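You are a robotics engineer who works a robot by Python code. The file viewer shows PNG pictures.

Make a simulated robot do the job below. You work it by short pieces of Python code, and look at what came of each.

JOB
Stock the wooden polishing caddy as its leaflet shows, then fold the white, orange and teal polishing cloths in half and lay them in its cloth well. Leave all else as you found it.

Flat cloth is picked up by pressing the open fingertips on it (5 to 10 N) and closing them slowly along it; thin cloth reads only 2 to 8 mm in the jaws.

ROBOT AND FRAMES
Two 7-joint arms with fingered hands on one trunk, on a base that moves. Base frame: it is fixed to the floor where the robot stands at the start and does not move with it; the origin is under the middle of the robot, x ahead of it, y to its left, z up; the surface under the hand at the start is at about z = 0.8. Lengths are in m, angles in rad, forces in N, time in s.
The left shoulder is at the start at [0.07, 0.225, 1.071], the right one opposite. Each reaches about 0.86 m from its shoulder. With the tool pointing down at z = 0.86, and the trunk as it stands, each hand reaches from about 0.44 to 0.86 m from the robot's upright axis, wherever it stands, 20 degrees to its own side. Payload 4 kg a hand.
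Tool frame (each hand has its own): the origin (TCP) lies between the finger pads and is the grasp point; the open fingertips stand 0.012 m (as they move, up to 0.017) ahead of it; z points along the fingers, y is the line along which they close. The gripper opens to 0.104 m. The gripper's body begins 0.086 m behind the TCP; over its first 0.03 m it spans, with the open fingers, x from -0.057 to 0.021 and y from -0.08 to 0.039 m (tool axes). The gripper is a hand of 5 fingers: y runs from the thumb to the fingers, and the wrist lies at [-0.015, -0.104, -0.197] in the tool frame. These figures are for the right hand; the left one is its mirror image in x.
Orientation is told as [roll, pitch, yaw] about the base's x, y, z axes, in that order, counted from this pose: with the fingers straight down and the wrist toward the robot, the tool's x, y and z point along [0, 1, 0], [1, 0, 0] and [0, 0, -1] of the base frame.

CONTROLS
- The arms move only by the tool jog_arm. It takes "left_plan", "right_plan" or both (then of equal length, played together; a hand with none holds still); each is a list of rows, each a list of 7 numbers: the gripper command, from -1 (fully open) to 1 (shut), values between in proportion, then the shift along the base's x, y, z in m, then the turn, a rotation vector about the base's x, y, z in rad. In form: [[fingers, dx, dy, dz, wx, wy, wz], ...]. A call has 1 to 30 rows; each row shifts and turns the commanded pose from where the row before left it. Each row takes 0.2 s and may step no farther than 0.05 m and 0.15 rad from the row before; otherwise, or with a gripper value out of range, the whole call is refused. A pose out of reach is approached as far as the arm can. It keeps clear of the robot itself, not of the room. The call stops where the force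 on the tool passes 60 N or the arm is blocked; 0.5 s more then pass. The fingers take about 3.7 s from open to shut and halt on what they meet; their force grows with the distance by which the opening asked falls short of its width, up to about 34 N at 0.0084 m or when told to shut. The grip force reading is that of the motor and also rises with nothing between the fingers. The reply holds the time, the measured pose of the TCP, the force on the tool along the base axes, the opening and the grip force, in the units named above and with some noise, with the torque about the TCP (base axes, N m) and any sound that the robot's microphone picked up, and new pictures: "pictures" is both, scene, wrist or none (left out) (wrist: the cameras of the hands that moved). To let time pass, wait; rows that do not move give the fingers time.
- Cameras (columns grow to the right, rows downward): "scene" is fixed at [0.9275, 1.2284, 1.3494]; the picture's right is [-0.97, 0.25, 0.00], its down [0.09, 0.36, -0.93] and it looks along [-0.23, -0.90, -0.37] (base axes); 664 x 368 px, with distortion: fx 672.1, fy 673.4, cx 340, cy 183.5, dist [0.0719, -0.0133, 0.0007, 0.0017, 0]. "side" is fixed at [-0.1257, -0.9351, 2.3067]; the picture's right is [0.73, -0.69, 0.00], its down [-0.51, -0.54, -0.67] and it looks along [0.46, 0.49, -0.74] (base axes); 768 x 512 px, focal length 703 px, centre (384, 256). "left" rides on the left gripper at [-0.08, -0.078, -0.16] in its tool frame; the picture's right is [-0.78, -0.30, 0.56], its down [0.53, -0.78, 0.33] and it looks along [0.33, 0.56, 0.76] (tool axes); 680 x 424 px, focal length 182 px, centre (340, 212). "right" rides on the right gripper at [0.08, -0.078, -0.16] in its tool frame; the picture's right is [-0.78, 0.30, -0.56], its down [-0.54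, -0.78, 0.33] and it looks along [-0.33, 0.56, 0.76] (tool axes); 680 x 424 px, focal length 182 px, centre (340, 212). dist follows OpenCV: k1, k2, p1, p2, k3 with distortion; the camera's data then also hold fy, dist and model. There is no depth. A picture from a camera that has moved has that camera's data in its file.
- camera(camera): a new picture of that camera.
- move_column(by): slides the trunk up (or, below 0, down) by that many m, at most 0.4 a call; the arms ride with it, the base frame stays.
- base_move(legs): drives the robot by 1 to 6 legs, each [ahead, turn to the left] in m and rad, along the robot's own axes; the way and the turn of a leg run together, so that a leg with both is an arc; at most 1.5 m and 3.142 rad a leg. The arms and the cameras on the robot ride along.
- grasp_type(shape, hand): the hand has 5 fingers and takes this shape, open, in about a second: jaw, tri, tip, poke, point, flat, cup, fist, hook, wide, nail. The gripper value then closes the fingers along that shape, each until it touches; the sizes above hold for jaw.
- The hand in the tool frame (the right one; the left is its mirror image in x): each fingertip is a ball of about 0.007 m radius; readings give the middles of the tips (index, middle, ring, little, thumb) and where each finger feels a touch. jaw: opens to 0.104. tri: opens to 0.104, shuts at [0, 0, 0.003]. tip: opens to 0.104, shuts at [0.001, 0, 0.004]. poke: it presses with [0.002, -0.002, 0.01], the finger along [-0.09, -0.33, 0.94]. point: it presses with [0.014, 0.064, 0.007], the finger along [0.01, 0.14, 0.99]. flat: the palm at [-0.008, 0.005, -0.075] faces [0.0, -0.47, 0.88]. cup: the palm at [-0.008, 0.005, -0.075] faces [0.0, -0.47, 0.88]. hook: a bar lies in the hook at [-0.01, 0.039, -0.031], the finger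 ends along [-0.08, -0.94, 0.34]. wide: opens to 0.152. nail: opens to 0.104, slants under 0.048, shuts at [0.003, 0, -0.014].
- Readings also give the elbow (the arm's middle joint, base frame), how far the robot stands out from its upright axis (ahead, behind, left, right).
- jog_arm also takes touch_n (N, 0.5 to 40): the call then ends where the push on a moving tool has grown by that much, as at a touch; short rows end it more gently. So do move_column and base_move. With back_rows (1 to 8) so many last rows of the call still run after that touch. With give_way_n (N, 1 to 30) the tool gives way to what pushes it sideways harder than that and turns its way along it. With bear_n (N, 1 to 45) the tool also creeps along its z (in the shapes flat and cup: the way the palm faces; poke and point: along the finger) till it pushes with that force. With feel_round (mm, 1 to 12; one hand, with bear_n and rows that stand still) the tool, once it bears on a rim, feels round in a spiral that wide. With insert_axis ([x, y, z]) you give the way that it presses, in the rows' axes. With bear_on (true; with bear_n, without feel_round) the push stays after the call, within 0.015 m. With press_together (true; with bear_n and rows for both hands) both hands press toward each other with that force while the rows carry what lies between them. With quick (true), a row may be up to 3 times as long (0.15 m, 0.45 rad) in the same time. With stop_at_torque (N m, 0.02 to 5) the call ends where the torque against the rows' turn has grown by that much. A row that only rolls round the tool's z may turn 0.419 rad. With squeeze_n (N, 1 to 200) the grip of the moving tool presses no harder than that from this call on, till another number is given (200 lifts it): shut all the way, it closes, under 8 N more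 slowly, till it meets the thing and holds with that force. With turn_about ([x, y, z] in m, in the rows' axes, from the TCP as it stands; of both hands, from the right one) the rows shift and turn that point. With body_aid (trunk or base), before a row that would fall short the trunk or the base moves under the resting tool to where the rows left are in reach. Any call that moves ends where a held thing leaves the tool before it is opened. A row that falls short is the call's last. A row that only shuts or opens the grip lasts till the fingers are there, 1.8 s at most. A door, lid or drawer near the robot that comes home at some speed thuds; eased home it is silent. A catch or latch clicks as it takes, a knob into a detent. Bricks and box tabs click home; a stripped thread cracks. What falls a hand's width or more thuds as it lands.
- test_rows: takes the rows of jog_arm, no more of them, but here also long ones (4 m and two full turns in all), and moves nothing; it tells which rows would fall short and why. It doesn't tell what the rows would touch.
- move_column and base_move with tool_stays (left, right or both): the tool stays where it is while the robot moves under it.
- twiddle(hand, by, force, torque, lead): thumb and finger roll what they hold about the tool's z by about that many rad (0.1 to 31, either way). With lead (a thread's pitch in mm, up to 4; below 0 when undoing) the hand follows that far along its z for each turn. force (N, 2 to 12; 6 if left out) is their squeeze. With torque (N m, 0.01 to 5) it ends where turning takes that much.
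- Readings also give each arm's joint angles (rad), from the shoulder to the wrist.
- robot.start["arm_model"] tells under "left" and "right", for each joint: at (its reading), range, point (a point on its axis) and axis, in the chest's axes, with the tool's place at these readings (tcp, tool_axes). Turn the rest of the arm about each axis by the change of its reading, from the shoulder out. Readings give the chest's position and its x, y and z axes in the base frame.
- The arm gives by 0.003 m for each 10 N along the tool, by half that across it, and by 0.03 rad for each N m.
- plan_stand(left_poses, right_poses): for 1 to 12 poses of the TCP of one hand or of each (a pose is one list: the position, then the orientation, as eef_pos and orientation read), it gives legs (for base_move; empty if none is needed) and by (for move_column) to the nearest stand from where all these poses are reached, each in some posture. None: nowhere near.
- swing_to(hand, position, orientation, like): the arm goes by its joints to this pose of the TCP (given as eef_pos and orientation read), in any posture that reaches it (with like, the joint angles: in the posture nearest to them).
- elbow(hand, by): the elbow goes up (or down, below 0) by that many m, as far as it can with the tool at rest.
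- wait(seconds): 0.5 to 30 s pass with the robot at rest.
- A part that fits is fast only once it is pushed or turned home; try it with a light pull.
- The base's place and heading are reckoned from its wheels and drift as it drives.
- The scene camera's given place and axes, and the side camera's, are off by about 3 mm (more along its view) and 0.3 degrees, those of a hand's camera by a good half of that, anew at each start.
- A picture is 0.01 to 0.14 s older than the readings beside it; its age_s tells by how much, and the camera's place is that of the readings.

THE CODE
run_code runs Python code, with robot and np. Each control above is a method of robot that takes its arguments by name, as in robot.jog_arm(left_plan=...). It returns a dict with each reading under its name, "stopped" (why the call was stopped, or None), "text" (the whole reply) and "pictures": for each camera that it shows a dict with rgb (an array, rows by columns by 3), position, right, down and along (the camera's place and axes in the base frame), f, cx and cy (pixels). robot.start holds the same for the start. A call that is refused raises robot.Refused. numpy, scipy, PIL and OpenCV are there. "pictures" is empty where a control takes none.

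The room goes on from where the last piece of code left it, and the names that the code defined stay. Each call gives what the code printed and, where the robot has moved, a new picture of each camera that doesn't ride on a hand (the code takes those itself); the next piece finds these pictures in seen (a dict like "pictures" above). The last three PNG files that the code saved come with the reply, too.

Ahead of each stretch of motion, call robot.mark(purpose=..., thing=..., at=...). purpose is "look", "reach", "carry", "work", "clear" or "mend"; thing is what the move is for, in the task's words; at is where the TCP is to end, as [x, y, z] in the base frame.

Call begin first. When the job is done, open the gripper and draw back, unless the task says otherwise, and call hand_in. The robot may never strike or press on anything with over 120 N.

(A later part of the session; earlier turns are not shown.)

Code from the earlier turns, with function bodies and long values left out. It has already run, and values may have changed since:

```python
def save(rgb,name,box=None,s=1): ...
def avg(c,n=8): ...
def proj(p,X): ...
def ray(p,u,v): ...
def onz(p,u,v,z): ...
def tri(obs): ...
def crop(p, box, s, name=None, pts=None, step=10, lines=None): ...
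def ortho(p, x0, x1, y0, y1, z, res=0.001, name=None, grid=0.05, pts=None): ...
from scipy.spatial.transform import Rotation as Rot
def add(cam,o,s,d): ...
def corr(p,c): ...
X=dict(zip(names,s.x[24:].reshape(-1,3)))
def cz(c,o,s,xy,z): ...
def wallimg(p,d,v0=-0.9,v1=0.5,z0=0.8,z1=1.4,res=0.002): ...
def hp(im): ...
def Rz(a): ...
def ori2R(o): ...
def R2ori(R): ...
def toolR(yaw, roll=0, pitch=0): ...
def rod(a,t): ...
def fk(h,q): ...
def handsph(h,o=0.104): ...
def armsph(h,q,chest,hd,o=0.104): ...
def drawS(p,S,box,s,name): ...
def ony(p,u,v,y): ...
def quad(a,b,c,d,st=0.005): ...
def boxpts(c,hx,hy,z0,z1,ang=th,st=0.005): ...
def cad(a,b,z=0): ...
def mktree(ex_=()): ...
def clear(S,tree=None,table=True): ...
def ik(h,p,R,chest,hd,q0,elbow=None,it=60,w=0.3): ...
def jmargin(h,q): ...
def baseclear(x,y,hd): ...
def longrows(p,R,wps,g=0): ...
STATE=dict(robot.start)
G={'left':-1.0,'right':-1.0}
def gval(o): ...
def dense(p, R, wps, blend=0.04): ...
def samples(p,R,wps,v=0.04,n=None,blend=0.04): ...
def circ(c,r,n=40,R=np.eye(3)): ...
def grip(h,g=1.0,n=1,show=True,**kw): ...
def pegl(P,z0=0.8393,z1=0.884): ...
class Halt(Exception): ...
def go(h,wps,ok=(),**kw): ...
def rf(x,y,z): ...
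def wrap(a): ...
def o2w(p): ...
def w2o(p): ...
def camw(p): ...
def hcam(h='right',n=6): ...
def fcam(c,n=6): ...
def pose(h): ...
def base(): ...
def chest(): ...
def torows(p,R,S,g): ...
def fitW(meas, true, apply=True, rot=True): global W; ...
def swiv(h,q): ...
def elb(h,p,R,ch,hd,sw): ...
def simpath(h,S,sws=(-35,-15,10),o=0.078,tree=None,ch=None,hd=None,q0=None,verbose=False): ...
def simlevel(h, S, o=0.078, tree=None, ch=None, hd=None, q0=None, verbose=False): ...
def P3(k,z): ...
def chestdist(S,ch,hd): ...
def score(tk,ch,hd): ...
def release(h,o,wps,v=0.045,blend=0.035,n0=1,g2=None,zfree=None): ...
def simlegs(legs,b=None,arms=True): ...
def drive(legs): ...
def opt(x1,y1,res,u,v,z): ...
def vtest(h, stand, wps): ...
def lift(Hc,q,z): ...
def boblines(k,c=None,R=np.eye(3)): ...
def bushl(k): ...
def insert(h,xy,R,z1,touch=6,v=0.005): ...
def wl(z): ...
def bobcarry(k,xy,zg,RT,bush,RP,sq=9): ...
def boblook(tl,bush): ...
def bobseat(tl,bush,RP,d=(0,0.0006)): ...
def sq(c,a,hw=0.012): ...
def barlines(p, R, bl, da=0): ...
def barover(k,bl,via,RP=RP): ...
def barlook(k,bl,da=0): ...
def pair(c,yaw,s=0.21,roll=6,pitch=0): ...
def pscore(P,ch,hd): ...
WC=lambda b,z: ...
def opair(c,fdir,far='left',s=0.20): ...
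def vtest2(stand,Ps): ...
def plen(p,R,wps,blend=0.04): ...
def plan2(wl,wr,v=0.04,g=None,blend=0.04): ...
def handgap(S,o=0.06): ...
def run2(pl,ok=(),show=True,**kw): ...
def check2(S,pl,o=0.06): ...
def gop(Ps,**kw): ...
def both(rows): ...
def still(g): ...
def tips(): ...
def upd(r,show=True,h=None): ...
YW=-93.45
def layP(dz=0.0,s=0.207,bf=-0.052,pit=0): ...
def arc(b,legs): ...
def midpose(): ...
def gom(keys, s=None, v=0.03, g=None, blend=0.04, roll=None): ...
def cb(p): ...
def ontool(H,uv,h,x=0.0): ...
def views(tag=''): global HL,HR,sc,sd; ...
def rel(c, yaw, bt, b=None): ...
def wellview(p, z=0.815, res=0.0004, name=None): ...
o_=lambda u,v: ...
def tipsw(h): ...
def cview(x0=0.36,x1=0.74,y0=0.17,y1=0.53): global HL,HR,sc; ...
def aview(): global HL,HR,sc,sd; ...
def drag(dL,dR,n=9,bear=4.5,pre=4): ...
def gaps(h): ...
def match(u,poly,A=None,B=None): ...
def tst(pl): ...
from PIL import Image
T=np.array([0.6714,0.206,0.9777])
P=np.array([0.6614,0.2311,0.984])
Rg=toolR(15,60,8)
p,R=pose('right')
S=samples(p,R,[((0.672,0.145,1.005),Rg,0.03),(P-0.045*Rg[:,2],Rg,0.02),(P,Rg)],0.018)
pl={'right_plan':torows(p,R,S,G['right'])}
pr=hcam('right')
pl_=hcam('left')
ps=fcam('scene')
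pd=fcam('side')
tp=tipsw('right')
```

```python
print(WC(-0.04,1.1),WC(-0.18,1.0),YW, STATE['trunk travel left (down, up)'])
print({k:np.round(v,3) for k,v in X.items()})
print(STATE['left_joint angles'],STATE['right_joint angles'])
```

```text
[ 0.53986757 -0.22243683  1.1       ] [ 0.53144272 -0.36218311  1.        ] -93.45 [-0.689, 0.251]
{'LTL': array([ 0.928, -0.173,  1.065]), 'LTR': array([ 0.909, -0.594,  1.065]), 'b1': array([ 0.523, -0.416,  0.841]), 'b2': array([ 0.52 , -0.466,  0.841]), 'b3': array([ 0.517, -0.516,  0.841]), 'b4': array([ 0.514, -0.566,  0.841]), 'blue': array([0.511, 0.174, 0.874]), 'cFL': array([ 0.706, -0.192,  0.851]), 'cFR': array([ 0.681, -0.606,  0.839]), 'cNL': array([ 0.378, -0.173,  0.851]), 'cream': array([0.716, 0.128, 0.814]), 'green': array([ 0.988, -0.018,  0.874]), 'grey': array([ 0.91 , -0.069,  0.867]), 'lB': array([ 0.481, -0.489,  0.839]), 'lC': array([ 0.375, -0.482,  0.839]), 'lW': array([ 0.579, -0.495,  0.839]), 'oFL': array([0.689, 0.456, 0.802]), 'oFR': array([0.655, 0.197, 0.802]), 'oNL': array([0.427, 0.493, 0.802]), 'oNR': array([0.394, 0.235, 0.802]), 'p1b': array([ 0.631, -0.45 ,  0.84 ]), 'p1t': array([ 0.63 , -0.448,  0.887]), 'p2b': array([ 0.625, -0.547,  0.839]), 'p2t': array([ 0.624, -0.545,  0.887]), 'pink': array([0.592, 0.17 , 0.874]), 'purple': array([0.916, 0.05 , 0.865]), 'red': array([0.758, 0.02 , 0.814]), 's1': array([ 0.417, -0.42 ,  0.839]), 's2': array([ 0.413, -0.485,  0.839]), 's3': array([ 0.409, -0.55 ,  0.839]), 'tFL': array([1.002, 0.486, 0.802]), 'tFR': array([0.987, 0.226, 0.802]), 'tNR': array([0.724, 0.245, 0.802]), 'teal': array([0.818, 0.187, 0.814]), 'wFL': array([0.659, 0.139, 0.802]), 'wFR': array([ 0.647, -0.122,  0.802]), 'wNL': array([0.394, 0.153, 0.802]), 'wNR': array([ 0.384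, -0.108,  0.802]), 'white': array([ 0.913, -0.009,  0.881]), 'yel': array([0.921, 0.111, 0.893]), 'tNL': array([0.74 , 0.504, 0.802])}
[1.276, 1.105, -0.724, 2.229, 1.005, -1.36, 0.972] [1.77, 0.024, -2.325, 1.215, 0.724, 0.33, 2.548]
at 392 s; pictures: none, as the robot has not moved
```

```python
def Slay(s=0.222,roll=8,p0=-25):
    pts=[(-0.015,1.125,p0),(-0.03,1.07,p0),(-0.11,1.0,p0*0.6),(-0.19,0.945,-10),(-0.14,0.90,-15),(-0.072,0.845,-8),(-0.05,0.91,-8)]
    return [pair(WC(b,z),YW,s=s,roll=roll,pitch=pt) for b,z,pt in pts]
b=base()
for zc in (1.194,1.25,1.30):
  for hd in (-50,-55,-60,-65,-70,-75):
    ch=np.r_[b[:2],zc]
    print(zc,hd,[np.round([pscore(P_,ch,np.radians(hd)) for P_ in Slay(p0=p0)],1).tolist() for p0 in(-10,-30)])
```

```text
1.194 -50 [[-1.5, -1.2, -0.2, -0.0, 0.3, 0.4, -0.1], [-1.9, -1.7, -0.6, -0.0, 0.3, 0.4, -0.1]]
1.194 -55 [[-1.2, -1.0, -0.0, 0.4, 0.5, 0.6, 0.1], [-1.6, -1.4, -0.4, 0.4, 0.5, 0.6, 0.1]]
1.194 -60 [[-1.0, -0.8, 0.2, 0.9, 0.7, 0.8, 0.2], [-1.4, -1.2, -0.1, 0.9, 0.7, 0.8, 0.2]]
1.194 -65 [[-0.8, -0.5, 0.4, 1.1, 0.9, 1.0, 0.4], [-1.1, -0.9, 0.1, 1.1, 0.9, 1.0, 0.4]]
1.194 -70 [[-0.6, -0.3, 0.6, 1.4, 1.1, 1.2, 0.6], [-0.9, -0.7, 0.3, 1.4, 1.1, 1.2, 0.6]]
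1.194 -75 [[-0.4, -0.1, 0.8, 1.2, 1.4, 1.4, 0.9], [-0.7, -0.4, 0.6, 1.2, 1.4, 1.4, 0.9]]
1.25 -50 [[-1.2, -0.9, 0.1, -0.3, 0.4, 0.8, 0.2], [-1.7, -1.4, -0.3, -0.3, 0.4, 0.8, 0.2]]
1.25 -55 [[-1.0, -0.7, 0.3, 0.2, 0.8, 1.0, 0.4], [-1.5, -1.2, -0.1, 0.2, 0.8, 1.0, 0.4]]
1.25 -60 [[-0.8, -0.5, 0.5, 0.6, 1.1, 1.2, 0.6], [-1.2, -1.0, 0.1, 0.6, 1.1, 1.2, 0.6]]
1.25 -65 [[-0.6, -0.3, 0.7, 1.1, 1.3, 1.4, 0.8], [-1.0, -0.7, 0.4, 1.1, 1.3, 1.4, 0.8]]
1.25 -70 [[-0.4, -0.1, 0.9, 1.4, 1.4, 1.3, 1.0], [-0.8, -0.5, 0.6, 1.4, 1.4, 1.3, 1.0]]
1.25 -75 [[-0.2, 0.1, 1.1, 1.0, 1.0, 0.9, 1.2], [-0.5, -0.2, 0.8, 1.0, 1.0, 0.9, 1.2]]
1.3 -50 [[-1.0, -0.6, 0.4, -0.6, -0.0, 0.3, 0.6], [-1.5, -1.2, 0.0, -0.6, -0.0, 0.3, 0.6]]
1.3 -55 [[-0.8, -0.4, 0.6, -0.1, 0.4, 0.7, 0.8], [-1.3, -1.0, 0.2, -0.1, 0.4, 0.7, 0.8]]
1.3 -60 [[-0.6, -0.2, 0.8, 0.3, 0.8, 1.0, 1.0], [-1.1, -0.7, 0.4, 0.3, 0.8, 1.0, 1.0]]
1.3 -65 [[-0.4, -0.0, 1.0, 0.7, 1.2, 1.1, 1.2], [-0.8, -0.5, 0.7, 0.7, 1.2, 1.1, 1.2]]
1.3 -70 [[-0.2, 0.2, 1.2, 1.1, 1.0, 0.7, 1.4], [-0.6, -0.3, 0.9, 1.1, 1.0, 0.7, 1.4]]
1.3 -75 [[0.0, 0.4, 1.4, 0.6, 0.6, 0.4, 1.1], [-0.4, -0.0, 1.1, 0.6, 0.6, 0.4, 1.1]]
at 392 s; pictures: none, as the robot has not moved
```

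```python
def pdet(P,ch,hd):
    out=[]; Q=Rz(-hd)
    for h,(p,R) in P.items():
        sg=1 if h=='right' else -1
        Wr=p+R@np.array([-0.015*sg,-0.104,-0.197]); E,D=elb(h,p,R,ch,hd,-15)
        f=(Wr-E)/np.linalg.norm(Wr-E); bend=np.degrees(np.arccos(f@(R@np.array([0,0.6,0.8]))))
        pts=np.array([E+(Wr-E)*t for t in(0.3,0.6,1)]+[p+R@np.array([0.08*sg,-0.08,-0.165])]); L=(pts-ch)@Q.T
        dc=np.linalg.norm(np.maximum(np.abs(L-[0.04,0,-0.04])-[0.14,0.15,0.15],0),axis=1).min()-0.042
        out.append('%s D %.3f bend %.0f dc %.3f'%(h[0],D,bend,dc))
    return ' | '.join(out)
for zc,hd in((1.194,-65),(1.25,-70),(1.3,-70)):
    print(zc,hd)
    for p0 in(-10,-30):
        for P_ in Slay(p0=p0)[:3]: print('  ',p0,pdet(P_,np.r_[b[:2],zc],np.radians(hd)))
for zc,hd in((1.194,-65),(1.25,-68),(1.3,-68)):
    for p0 in(0,-15,-30):
        print(zc,hd,p0,vtest2([b[0],b[1],np.radians(hd),zc],Slay(p0=p0)))
```

```text
1.194 -65
   -10 l D 0.478 bend 67 dc 0.307 | r D 0.518 bend 124 dc 0.104
   -10 l D 0.477 bend 62 dc 0.312 | r D 0.510 bend 120 dc 0.113
   -10 l D 0.524 bend 59 dc 0.325 | r D 0.518 bend 107 dc 0.165
   -30 l D 0.449 bend 47 dc 0.296 | r D 0.513 bend 129 dc 0.072
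   -30 l D 0.453 bend 43 dc 0.299 | r D 0.510 bend 126 dc 0.082
   -30 l D 0.505 bend 47 dc 0.327 | r D 0.514 bend 111 dc 0.149
1.25 -70
   -10 l D 0.458 bend 63 dc 0.310 | r D 0.524 bend 118 dc 0.087
   -10 l D 0.462 bend 59 dc 0.314 | r D 0.522 bend 113 dc 0.097
   -10 l D 0.514 bend 55 dc 0.333 | r D 0.539 bend 99 dc 0.149
   -30 l D 0.438 bend 45 dc 0.302 | r D 0.524 bend 123 dc 0.052
   -30 l D 0.447 bend 41 dc 0.304 | r D 0.527 bend 119 dc 0.061
   -30 l D 0.500 bend 44 dc 0.334 | r D 0.537 bend 103 dc 0.131
1.3 -70
   -10 l D 0.456 bend 59 dc 0.310 | r D 0.522 bend 115 dc 0.087
   -10 l D 0.466 bend 55 dc 0.314 | r D 0.526 bend 110 dc 0.096
   -10 l D 0.523 bend 51 dc 0.328 | r D 0.548 bend 94 dc 0.143
   -30 l D 0.441 bend 43 dc 0.302 | r D 0.527 bend 121 dc 0.050
   -30 l D 0.457 bend 39 dc 0.304 | r D 0.535 bend 116 dc 0.058
   -30 l D 0.512 bend 40 dc 0.328 | r D 0.549 bend 99 dc 0.125
1.194 -65 0 ["right hand would fall short: row 1, 2, 3, 4 (row 1: the arm would meet the robot's body; short by 0.124 m and 0.785 rad; another posture of the arm reaches the last pose; with body_aid the robot looks for a place from which the rows are in reach)"]
1.194 -65 -15 ["right hand would fall short: row 1, 2, 3 (row 1: the arm would meet the robot's body; short by 0.025 m and 0.175 rad; another posture of the arm reaches the last pose; with body_aid the robot looks for a place from which the rows are in reach)"]
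1.194 -65 -30 ["right hand would fall short: row 1, 2, 3 (row 1: the arm would meet the robot's body; short by 0.043 m and 0.332 rad; another posture of the arm reaches the last pose; with body_aid the robot looks for a place from which the rows are in reach)"]
1.25 -68 0 ["right hand would fall short: row 1, 2, 6, 7 (row 1: the arm would meet the robot's body; short by 0.054 m and 0.384 rad; no clear posture reaches the last pose from here; it does with the tool turned by [0.157, 0.209, 0.035] rad about the base axes; with body_aid the robot looks for a place from which the rows are in reach)"]
1.25 -68 -15 ["right hand would fall short: row 1, 2, 3, 6, 7 (row 1: the arm would meet the robot's body; short by 0.031 m and 0.244 rad; no clear posture reaches the last pose from here; it does with the tool turned by [0.157, 0.209, 0.035] rad about the base axes; with body_aid the robot looks for a place from which the rows are in reach)"]
1.25 -68 -30 ["right hand would fall short: row 1, 2, 3, 6, 7 (row 1: the arm would meet the robot's body; short by 0.033 m and 0.279 rad; no clear posture reaches the last pose from here; it does with the tool turned by [0.157, 0.209, 0.035] rad about the base axes; with body_aid the robot looks for a place from which the rows are in reach)"]
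1.3 -68 0 ["right hand would fall short: row 1, 2, 5, 6, 7 (row 1: the arm would meet the robot's body; short by 0.017 m and 0.14 rad; no clear posture reaches the last pose from here; it does with the tool turned by [0.157, 0.209, 0.035] rad about the base axes; with body_aid the robot looks for a place from which the rows are in reach)"]
1.3 -68 -15 ["right hand would fall short: row 1, 2, 3, 5, 6, 7 (row 1: the arm would meet the robot's body; short by 0.025 m and 0.209 rad; no clear posture reaches the last pose from here; it does with the tool turned by [0.157, 0.209, 0.035] rad about the base axes; with body_aid the robot looks for a place from which the rows are in reach)"]
1.3 -68 -30 ["right hand would fall short: row 1, 2, 3, 5, 6, 7 (row 1: the arm would meet the robot's body; short by 0.028 m and 0.262 rad; no clear posture reaches the last pose from here; it does with the tool turned by [0.157, 0.209, 0.035] rad about the base axes; with body_aid the robot looks for a place from which the rows are in reach)"]
at 392 s; pictures: scene, side
```

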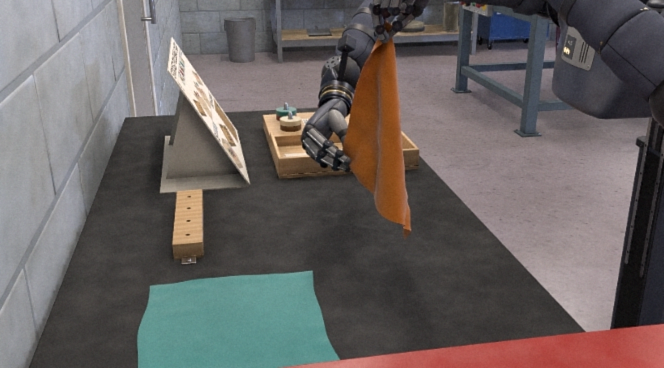

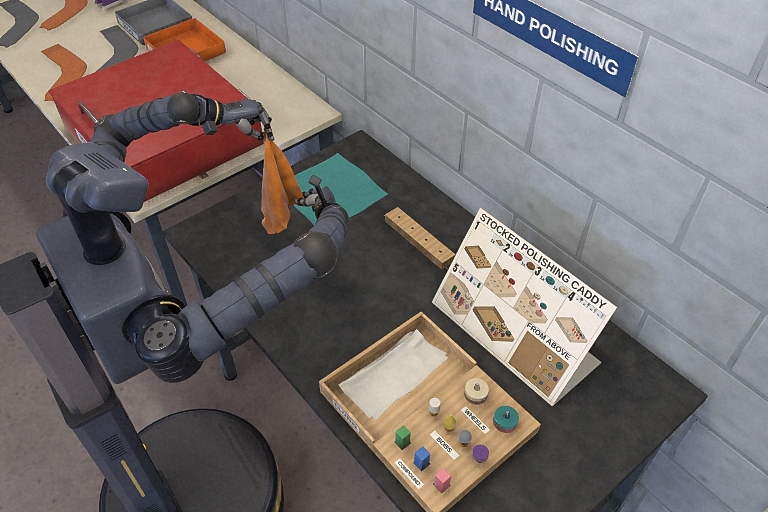

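```python
def pr2(c,yaw,s,rl,rr,pit,dyr=0,dyl=0):
    n=Rz(np.radians(yaw))@np.array([0,1,0.]); c=np.array(c,float)
    return {'left':(c+n*s/2,toolR(yaw+dyl,-rl,pit)),'right':(c-n*s/2,toolR(yaw+dyr,rr,pit))}
def Slay(s=0.222,p0=-15,r0=40,dy=0):
    pts=[(-0.015,1.125,p0,r0),(-0.03,1.07,p0,r0),(-0.11,1.0,p0*0.8,r0*0.8),(-0.19,0.945,-10,24),(-0.14,0.90,-15,18),(-0.072,0.848,-8,12),(-0.05,0.91,-8,14)]
    return [pr2(WC(b,z),YW,s,10,rr,pt,dyr=dy) for b,z,pt,rr in pts]
for zc,hd in((1.194,-60),(1.194,-65),(1.194,-70),(1.25,-65)):
    for p0 in(-15,):
      for r0 in(30,40,50):
        print(zc,hd,p0,r0,np.round([pscore(P_,np.r_[b[:2],zc],np.radians(hd)) for P_ in Slay(p0=p0,r0=r0)],1),vtest2([b[0],b[1],np.radians(hd),zc],Slay(p0=p0,r0=r0)))
```

```text
1.194 -60 -15 30 [-0.6 -0.3  0.5  0.8  1.   0.9  0.4] ['every row is in reach']
1.194 -60 -15 40 [-0.3  0.   0.8  0.8  1.   0.9  0.4] ['every row is in reach']
1.194 -60 -15 50 [0.1 0.4 1.1 0.8 1.  0.9 0.4] ['every row is in reach']
1.194 -65 -15 30 [-0.4 -0.1  0.7  1.2  1.2  1.1  0.6] ['every row is in reach']
1.194 -65 -15 40 [-0.   0.3  1.   1.2  1.2  1.1  0.6] ['every row is in reach']
1.194 -65 -15 50 [0.3 0.6 1.4 1.2 1.2 1.1 0.6] ['every row is in reach']
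1.194 -70 -15 30 [-0.1  0.2  1.   1.6  1.4  1.3  0.8] ["right hand would fall short: row 6, 7 (row 6: the arm would meet the robot's body; short by 0.011 m and 0.017 rad; the last pose is in reach with the trunk moved by -0.1 m; with body_aid the robot looks for a place from which the rows are in reach)"]
1.194 -70 -15 40 [0.1 0.5 1.3 1.6 1.4 1.3 0.8] ["right hand would fall short: row 6, 7 (row 6: the arm would meet the robot's body; short by 0.011 m and 0.017 rad; the last pose is in reach with the trunk moved by -0.1 m; with body_aid the robot looks for a place from which the rows are in reach)"]
1.194 -70 -15 50 [0.  0.4 1.6 1.6 1.4 1.3 0.8] ["right hand would fall short: row 6, 7 (row 6: the arm would meet the robot's body; short by 0.011 m and 0.017 rad; the last pose is in reach with the trunk moved by -0.1 m; with body_aid the robot looks for a place from which the rows are in reach)"]
1.25 -65 -15 30 [-0.2  0.2  1.   0.9  1.5  1.5  1. ] ['every row is in reach']
1.25 -65 -15 40 [0.2 0.5 1.3 0.9 1.5 1.5 1. ] ['every row is in reach']
1.25 -65 -15 50 [0.3 0.6 1.6 0.9 1.5 1.5 1. ] ['every row is in reach']
at 392 s; pictures: scene, side
```

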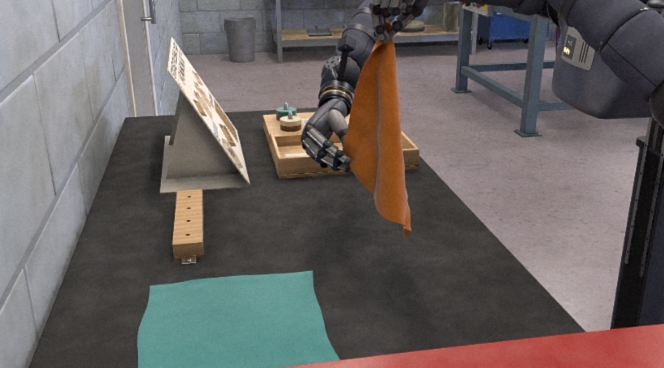

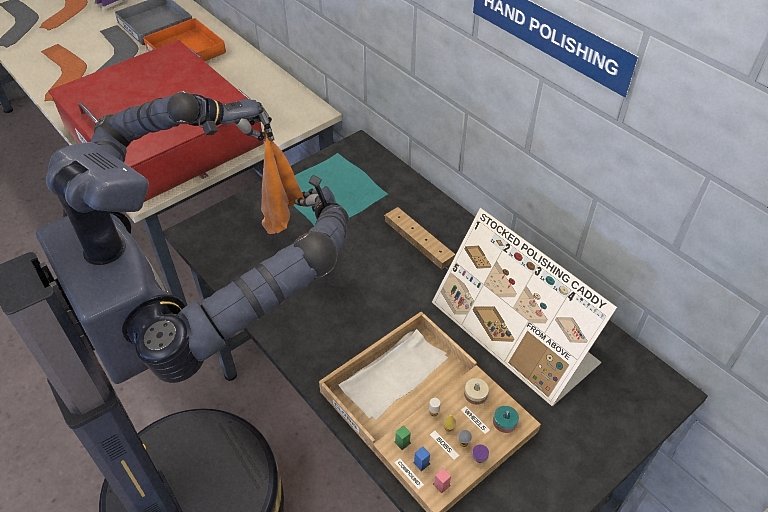

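```python
bt=np.r_[b[:2],np.radians(-64)]
cE,yE=rel(WC(0.0,1.135),YW,bt); print(cE,yE)
PE=pr2(cE,yE,0.219,10,42,-15)
def spread(PE,mid,n=18,dmax=0.219):
    (l0,Rl0),(r0,Rr0)=pose('left'),pose('right'); (l1,Rl1),(r1,Rr1)=PE['left'],PE['right']
    w=np.ones(n); w[0]=w[-1]=0.35; w[1]=w[-2]=0.8; ts=np.cumsum(w)/w.sum()
    S={'left':[],'right':[]}; d0=r0-l0; d1=r1-l1
    for t in ts:
        d=(1-t)**2*d0+2*t*(1-t)*np.array(mid)+t*t*d1; L=(1-t)*np.linalg.norm(d0)+t*np.linalg.norm(d1)-0.008*np.sin(np.pi*t)
        d=d/np.linalg.norm(d)*L
        l=l0+(l1-l0)*np.array([t,t,t**2.5])
        S['left'].append((l,Rot.from_rotvec(Rot.from_matrix(Rl1@Rl0.T).as_rotvec()*t).as_matrix()@Rl0))
        S['right'].append((l+d,Rot.from_rotvec(Rot.from_matrix(Rr1@Rr0.T).as_rotvec()*t).as_matrix()@Rr0))
    return S,{h+'_plan':torows(*pose(h),S[h],G[h]) for h in S}
S,pl=spread(PE,(0.02,-0.22,-0.15))
for a_,c_ in zip(S['left'],S['right']): print(np.round(a_[0],3),np.round(c_[0],3))
print(G); check2(S,pl,0.0)
```

```text
[0.59055389 0.35078498 1.135     ] -37.57023860341886
[0.621 0.283 1.195] [0.661 0.227 0.986]
[0.623 0.291 1.195] [0.661 0.219 0.992]
[0.625 0.301 1.195] [0.659 0.21  1.   ]
[0.627 0.31  1.194] [0.656 0.203 1.009]
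[0.629 0.32  1.193] [0.652 0.198 1.018]
[0.632 0.33  1.192] [0.647 0.194 1.027]
[0.634 0.339 1.19 ] [0.641 0.192 1.037]
[0.636 0.349 1.188] [0.634 0.191 1.046]
[0.639 0.359 1.185] [0.625 0.191 1.055]
[0.641 0.368 1.181] [0.616 0.193 1.064]
[0.643 0.378 1.177] [0.606 0.196 1.074]
[0.646 0.388 1.172] [0.594 0.201 1.083]
[0.648 0.397 1.166] [0.582 0.208 1.093]
[0.65  0.407 1.16 ] [0.568 0.217 1.103]
[0.652 0.417 1.153] [0.554 0.229 1.114]
[0.655 0.426 1.145] [0.54  0.243 1.124]
[0.657 0.434 1.138] [0.528 0.257 1.132]
[0.657 0.438 1.135] [0.524 0.264 1.135]
{'left': 1.0, 'right': 1.0}
18 rows ['every row is in reach'] gap 0.138
sw -20 hand 0.289 (sph 3,row 17) arm 0.187 (sph 21,row 17) jm 0.30 (j4,row 0) err 0.0000 D 0.32..0.47
sw -20 hand 0.155 (sph 8,row 0) arm 0.186 (sph 21,row 3) jm 0.02 (j7,row 0) err 0.0304 D 0.38..0.54
at 392 s; pictures: scene, side
```

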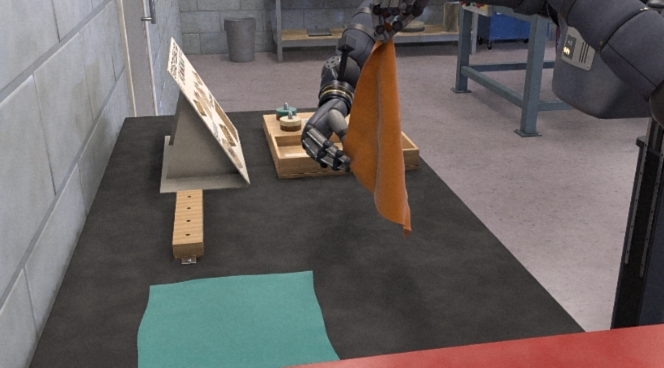

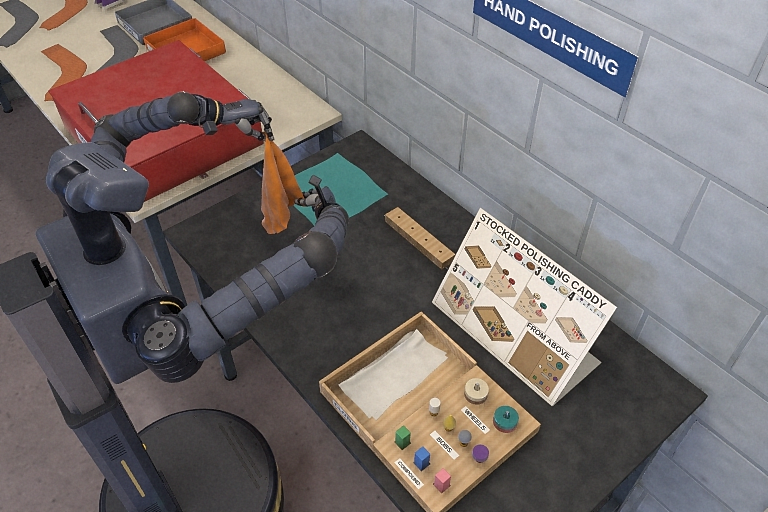

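```python
robot.mark(purpose='carry',thing='orange cloth',at=[float(a) for a in w2o(PE['left'][0])])
r=run2(pl)
print(gaps('left'),gaps('right'),STATE['left_joint angles'],STATE['right_joint angles'],chest())
HL=hcam('left'); HR=hcam('right'); sc=fcam('scene'); sd=fcam('side')
Image.fromarray(np.vstack([HL['rgb'],HR['rgb']])).resize((1020,1272),Image.BICUBIC).save('c.png')
crop(sc,(280,0,520,300),4,'a.png',step=20); crop(sd,(160,70,360,270),5,'b.png',step=20)
```

```text
left pos [0.6564 0.4368 1.1343] ori [-10.3 -15.1 -37.4] F [-4.9, -2.5, 0.4] open 0.0 grip 14.0
right pos [0.5237 0.2648 1.1345] ori [ 41.4 -15.1 -37.3] F [4.1, 3.4, 0.1] open 0.0 grip 14.0
t 396.4 stopped: None []
(array([0.0113, 0.0117]), 14.0, 0.0) (array([0.0143, 0.0131]), 14.0, 0.0) [1.054, 1.332, -0.634, 1.616, 1.88, -1.173, -0.262] [1.869, -0.208, -1.593, 1.878, 0.766, -1.834, 2.672] [0.06386091 0.12957329 1.1938    ]
at 399 s; pictures: scene, side, c.png, a.png, b.png
```

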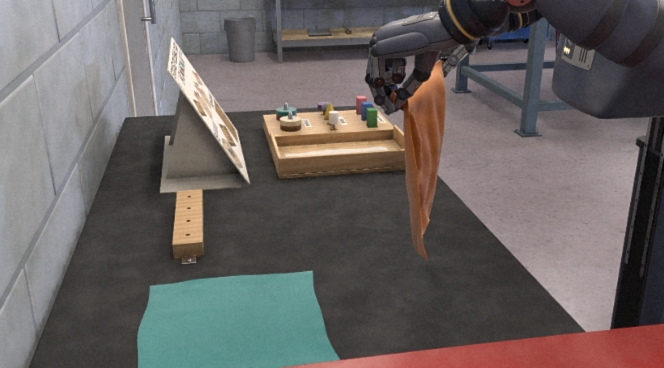

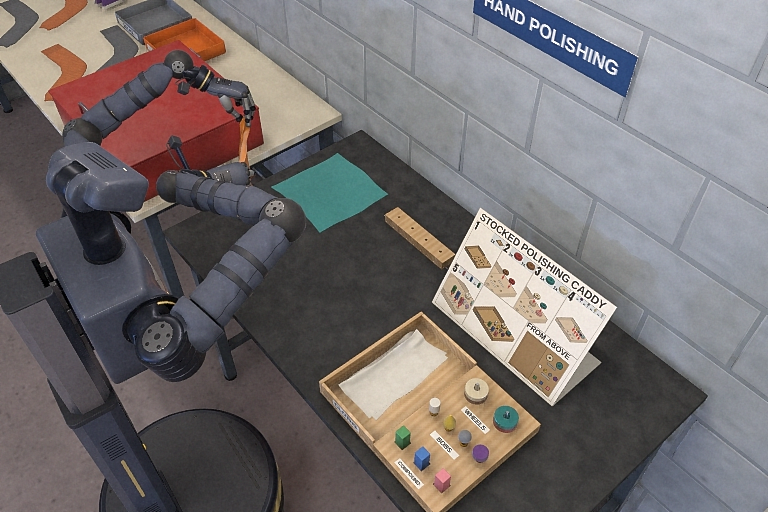

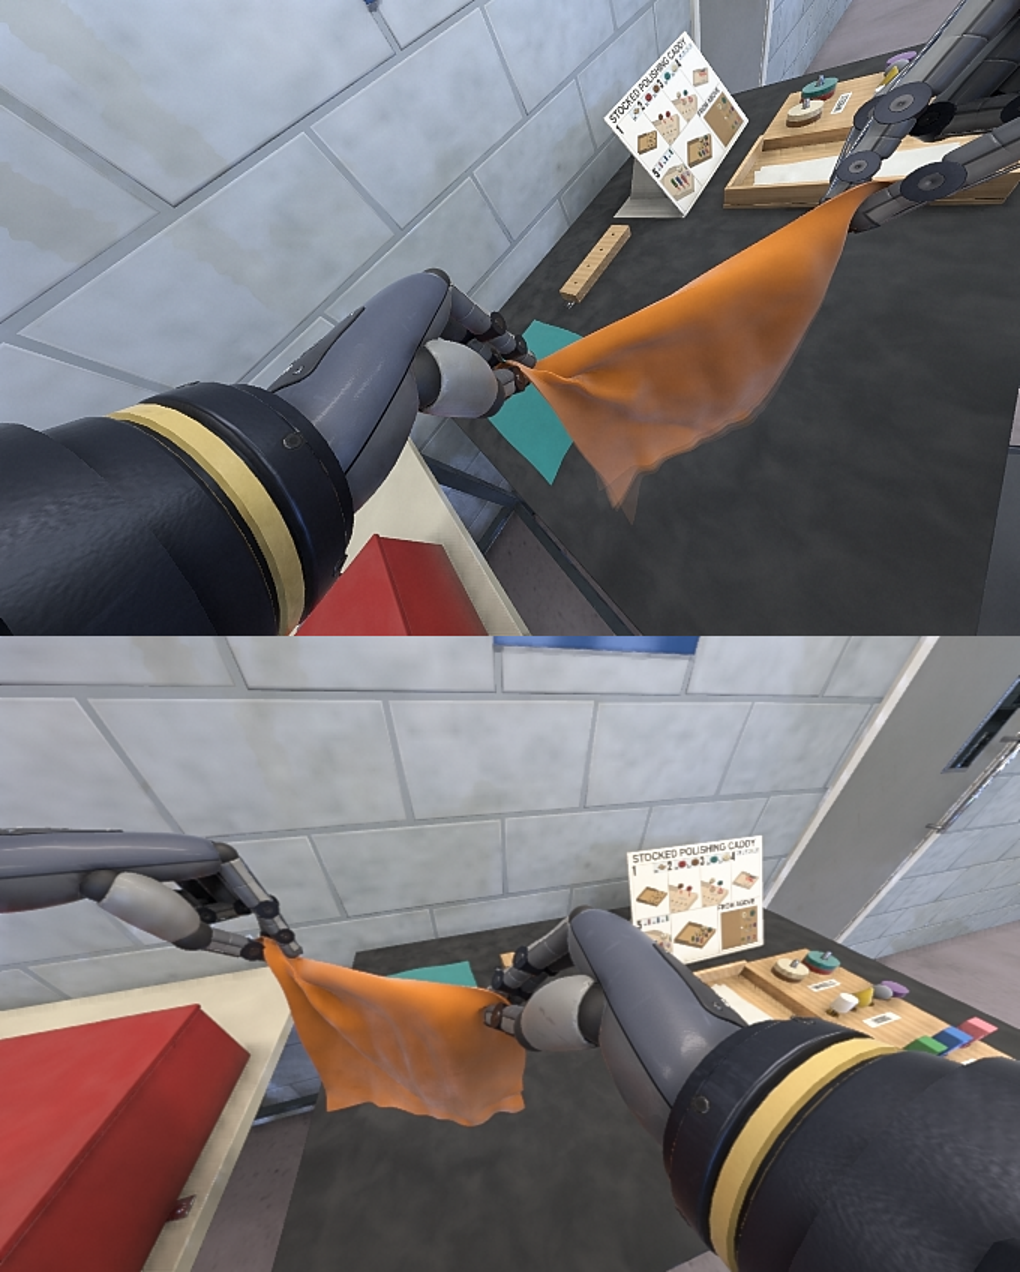

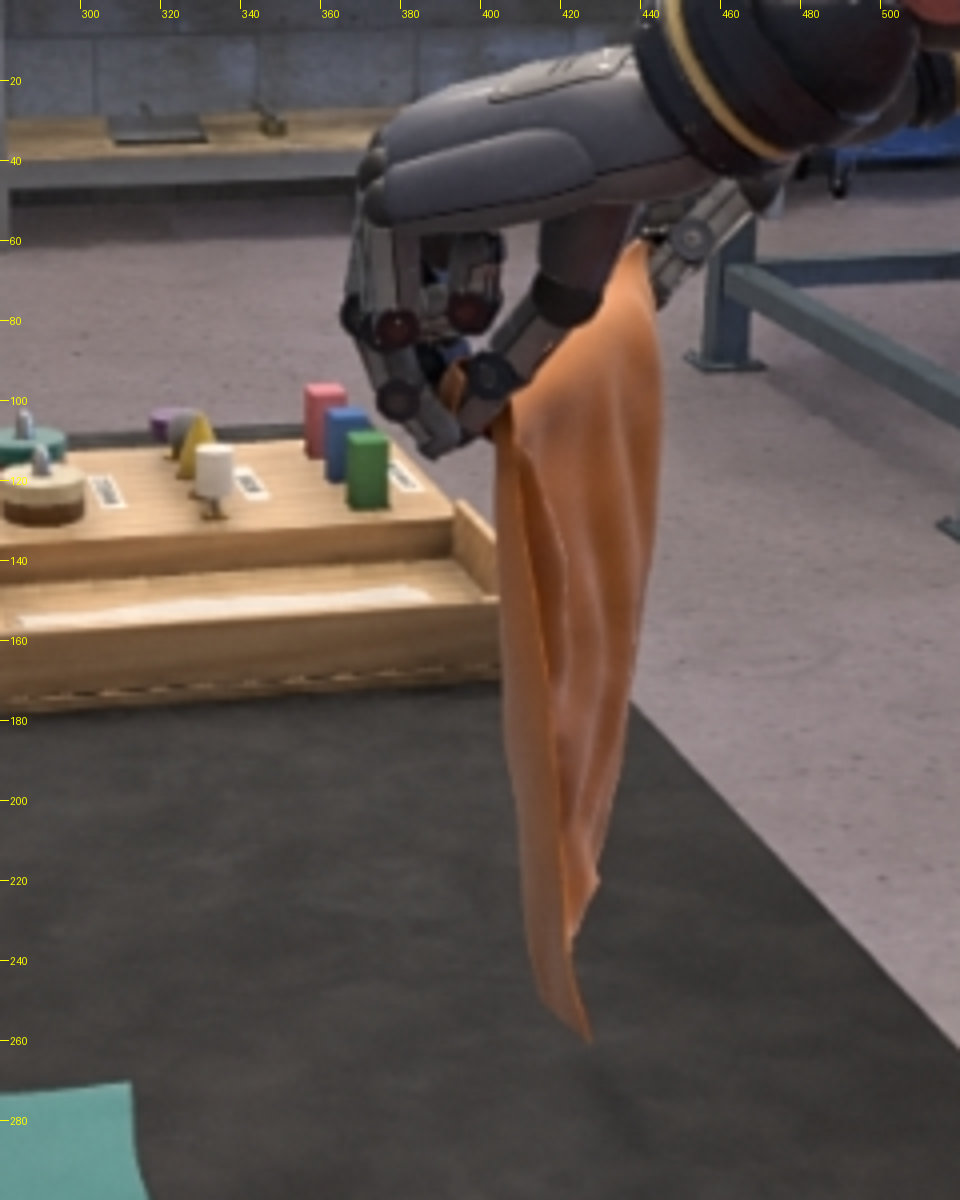

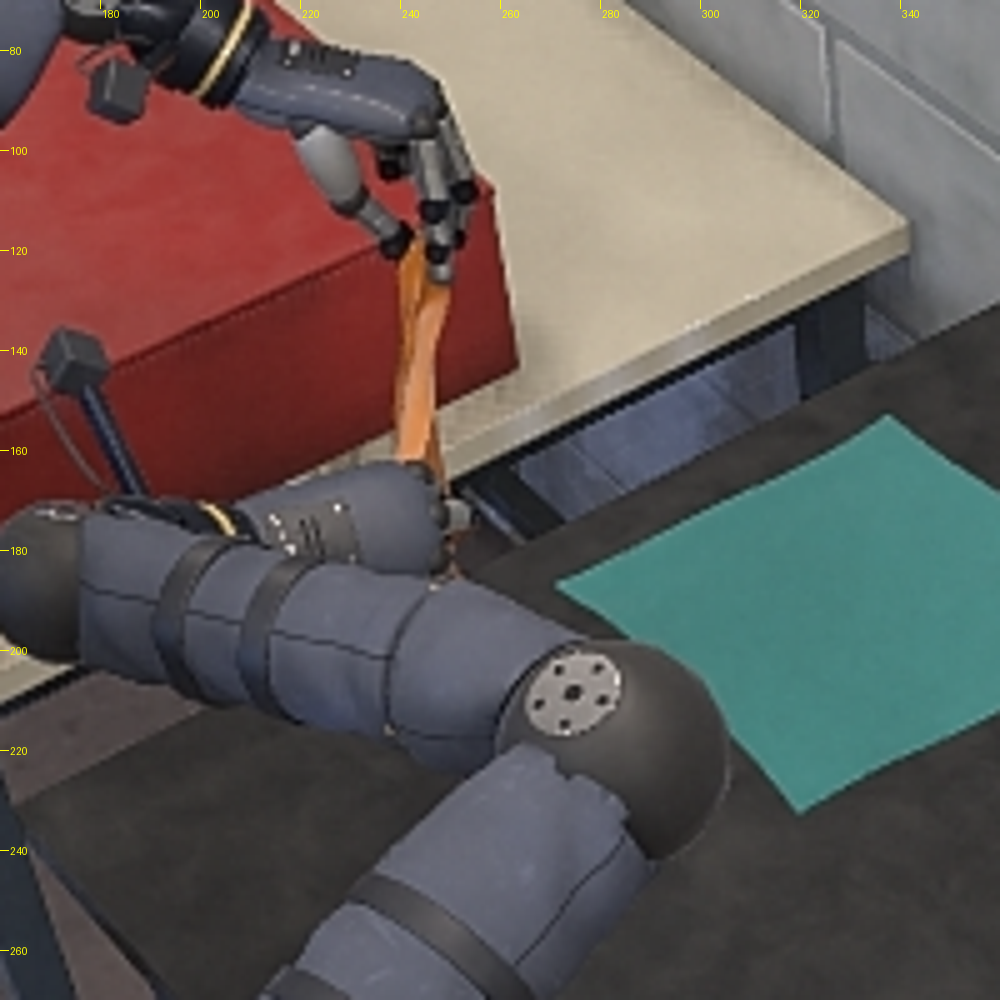

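```python
HL=hcam('left',3); HR=hcam('right',3); sc=fcam('scene',3)
crop(HL,(310,100,620,370),4,'a.png',step=20); crop(HR,(150,180,390,350),5,'b.png',step=20)
crop(sc,(360,30,500,280),4,'c.png',step=20)
```

```text
at 399 s; pictures: a.png, b.png, c.png
```

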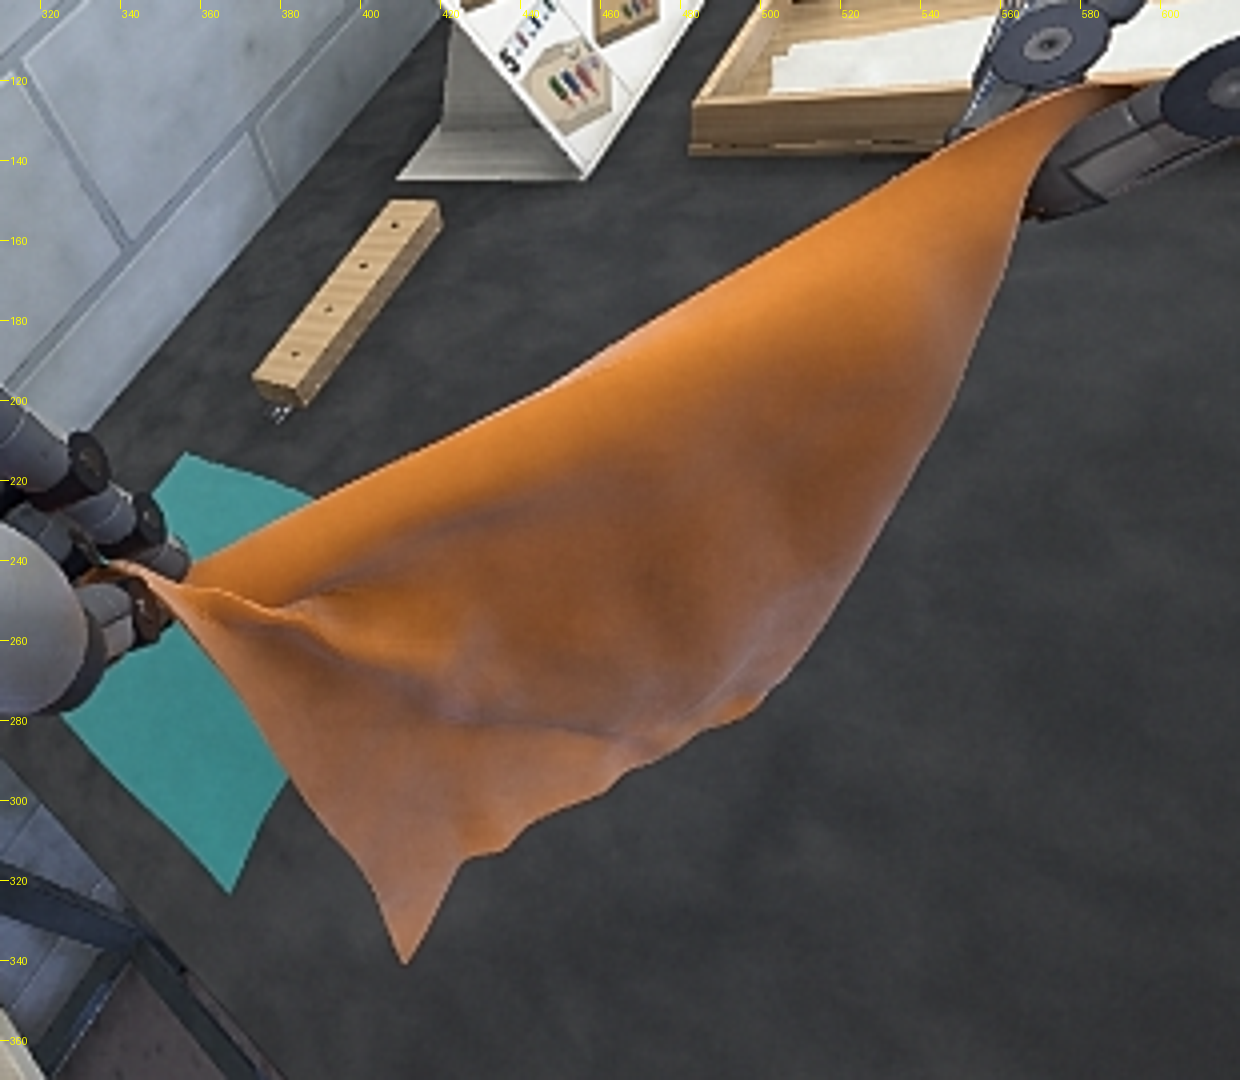

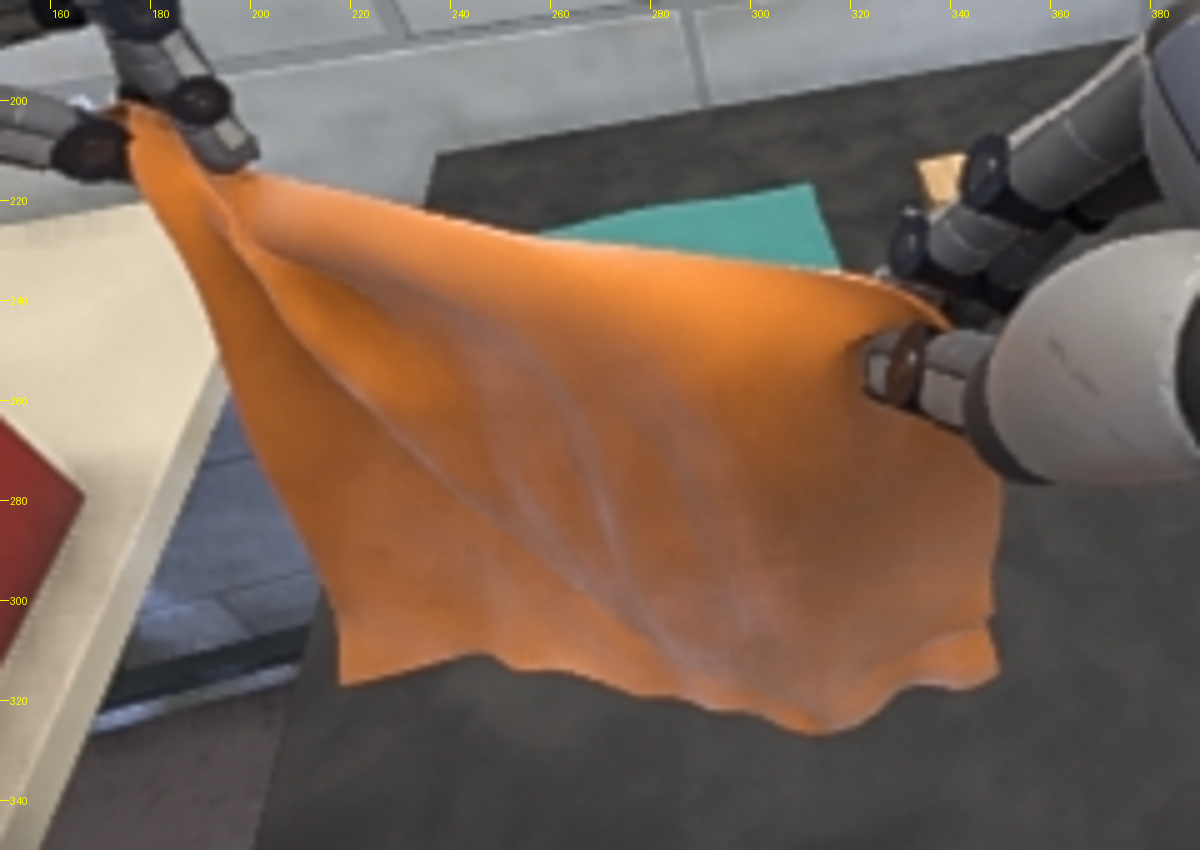

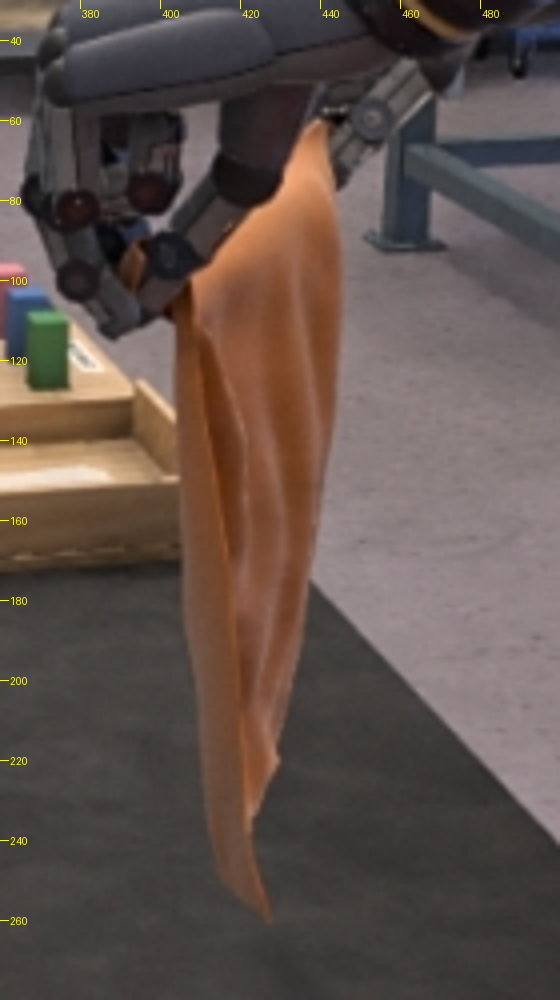

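```python
BL,e1=tri([(HL,(411.2,341)),(HR,(218,317)),(sc,(427.7,261))])
BR,e2=tri([(HL,(497,278)),(HR,(349.8,314.5))])
print(BL,e1,BR,e2)
c0=(pose('left')[0]+pose('right')[0])/2; Q=Rz(np.radians(-yE))
print('BL',np.round(Q@(BL-c0),3),'BR',np.round(Q@(BR-c0),3))
for h in('left','right'): print(h,np.round((np.array(tipsw(h))-c0)@Q.T,3))
# hem as seen from the left cam, laid on z of the corners
for uv in [(411.2,341),(425,315.5),(436,312),(445,304),(461,298),(470,291),(485,283),(497,278)]:
    print(uv,np.round(Q@(onz(HL,*uv,BL[2])-c0),3))
for uv in [(218,317),(247,310.5),(278,319),(300,323),(314,327),(331,317),(343,318),(349.8,314.5)]:
    print(uv,np.round(Q@(onz(HR,*uv,BL[2])-c0),3))
```

```text
[0.61381363 0.47389088 0.92222327] [[-0.4, 0.1], [0.3, 0.3], [-0.0, -0.1]] [0.56792093 0.24042417 0.78764002] [[-5.7, -13.5], [-5.5, 10.7]]
BL [-0.056  0.112 -0.212] BR [ 0.05  -0.101 -0.347]
left [[ 0.004  0.1   -0.002]
 [ 0.001  0.119 -0.006]
 [-0.003  0.109 -0.003]]
right [[ 0.003 -0.099  0.005]
 [ 0.004 -0.111 -0.007]
 [-0.007 -0.105 -0.004]]
(411.2, 341) [-0.056  0.111 -0.212]
(425, 315.5) [-0.031  0.075 -0.212]
(436, 312) [-0.032  0.057 -0.212]
(445, 304) [-0.026  0.038 -0.212]
(461, 298) [-0.025  0.012 -0.212]
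(470, 291) [-0.021 -0.005 -0.212]
(485, 283) [-0.018 -0.031 -0.212]
(497, 278) [-0.017 -0.05  -0.212]
(218, 317) [-0.056  0.113 -0.212]
(247, 310.5) [-0.03   0.069 -0.212]
(278, 319) [-0.024  0.004 -0.212]
(300, 323) [-0.018 -0.038 -0.212]
(314, 327) [-0.016 -0.065 -0.212]
(331, 317) [ 0.009 -0.088 -0.212]
(343, 318) [ 0.014 -0.11  -0.212]
(349.8, 314.5) [ 0.024 -0.12  -0.212]
at 399 s; pictures: none, as the robot has not moved
```

```python
sd=fcam('side',3)
for uv in[(429.5,220.5),(422,235),(425,228)]:
    B_,e=tri([(HR,(349.8,314.5)),(sc,uv)]); print(uv,np.round(Q@(B_-c0),3),e)
for d in(0.20,0.22,0.24,0.26):
    p_=onz(HR,349.8,314.5,c0[2]-d); print(d,np.round(Q@(p_-c0),3),np.round(proj(sc,p_),1),np.round(proj(HL,p_),1),np.round(proj(sd,p_),1))
print(STATE['left_wrist_force'],STATE['right_wrist_force'])
crop(sd,(210,100,290,220),9,'a.png',step=10)
```

```text
(429.5, 220.5) [ 0.017 -0.118 -0.256] [[-2.2, 13.0], [-6.5, -3.4]]
(422, 235) [ 0.027 -0.116 -0.285] [[-2.2, 12.6], [-6.0, -3.1]]
(425, 228) [ 0.023 -0.117 -0.271] [[-2.1, 12.5], [-6.0, -3.1]]
0.2 [ 0.019 -0.121 -0.2  ] [[423.5 185.6]] [[525.3 236.5]] [[261.9 234.4]]
0.22 [ 0.027 -0.119 -0.22 ] [[418.1 196.3]] [[517.6 239.7]] [[265.8 238.8]]
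0.24 [ 0.035 -0.117 -0.24 ] [[412.8 206.9]] [[510.7 242.5]] [[269.7 243. ]]
0.26 [ 0.043 -0.115 -0.26 ] [[407.5 217.3]] [[504.7 245. ]] [[273.4 247.2]]
[-4.9, -2.5, 0.4] [4.1, 3.4, 0.1]
at 399 s; pictures: a.png
```

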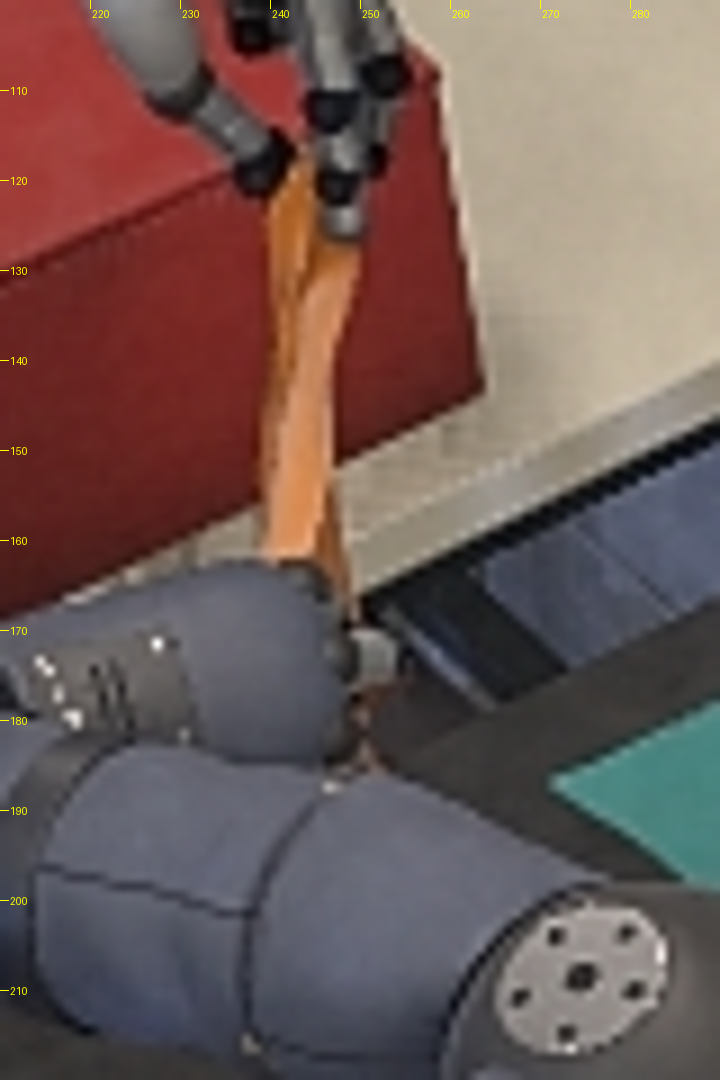

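```python
robot.mark(purpose='carry',thing='orange cloth',at=[float(a) for a in w2o(pr2(WC(0.0,1.135),YW,0.219,10,42,-15)['left'][0])])
r=drive([(0.0,np.radians(-64)-base()[2])])
print(gaps('left'),gaps('right'),STATE['left_wrist_force'],STATE['right_wrist_force'],cb(pose('left')[0]),cb(pose('right')[0]))
views()
crop(sc,(240,0,450,200),5,'a.png',step=20); crop(sd,(300,200,560,480),4,'b.png',step=20)
```

```text
stopped None base [0.062 0.126] -65.4
(array([0.0115, 0.0128]), 13.4, 0.0) (array([0.0129, 0.0135]), 13.8, 0.0) [-3.2, 0.3, -0.2] [3.8, -0.7, -0.2] [ 0.267 -0.013  1.135] [ 0.05  -0.008  1.134]
at 406 s; pictures: scene, side, c.png, a.png, b.png
```

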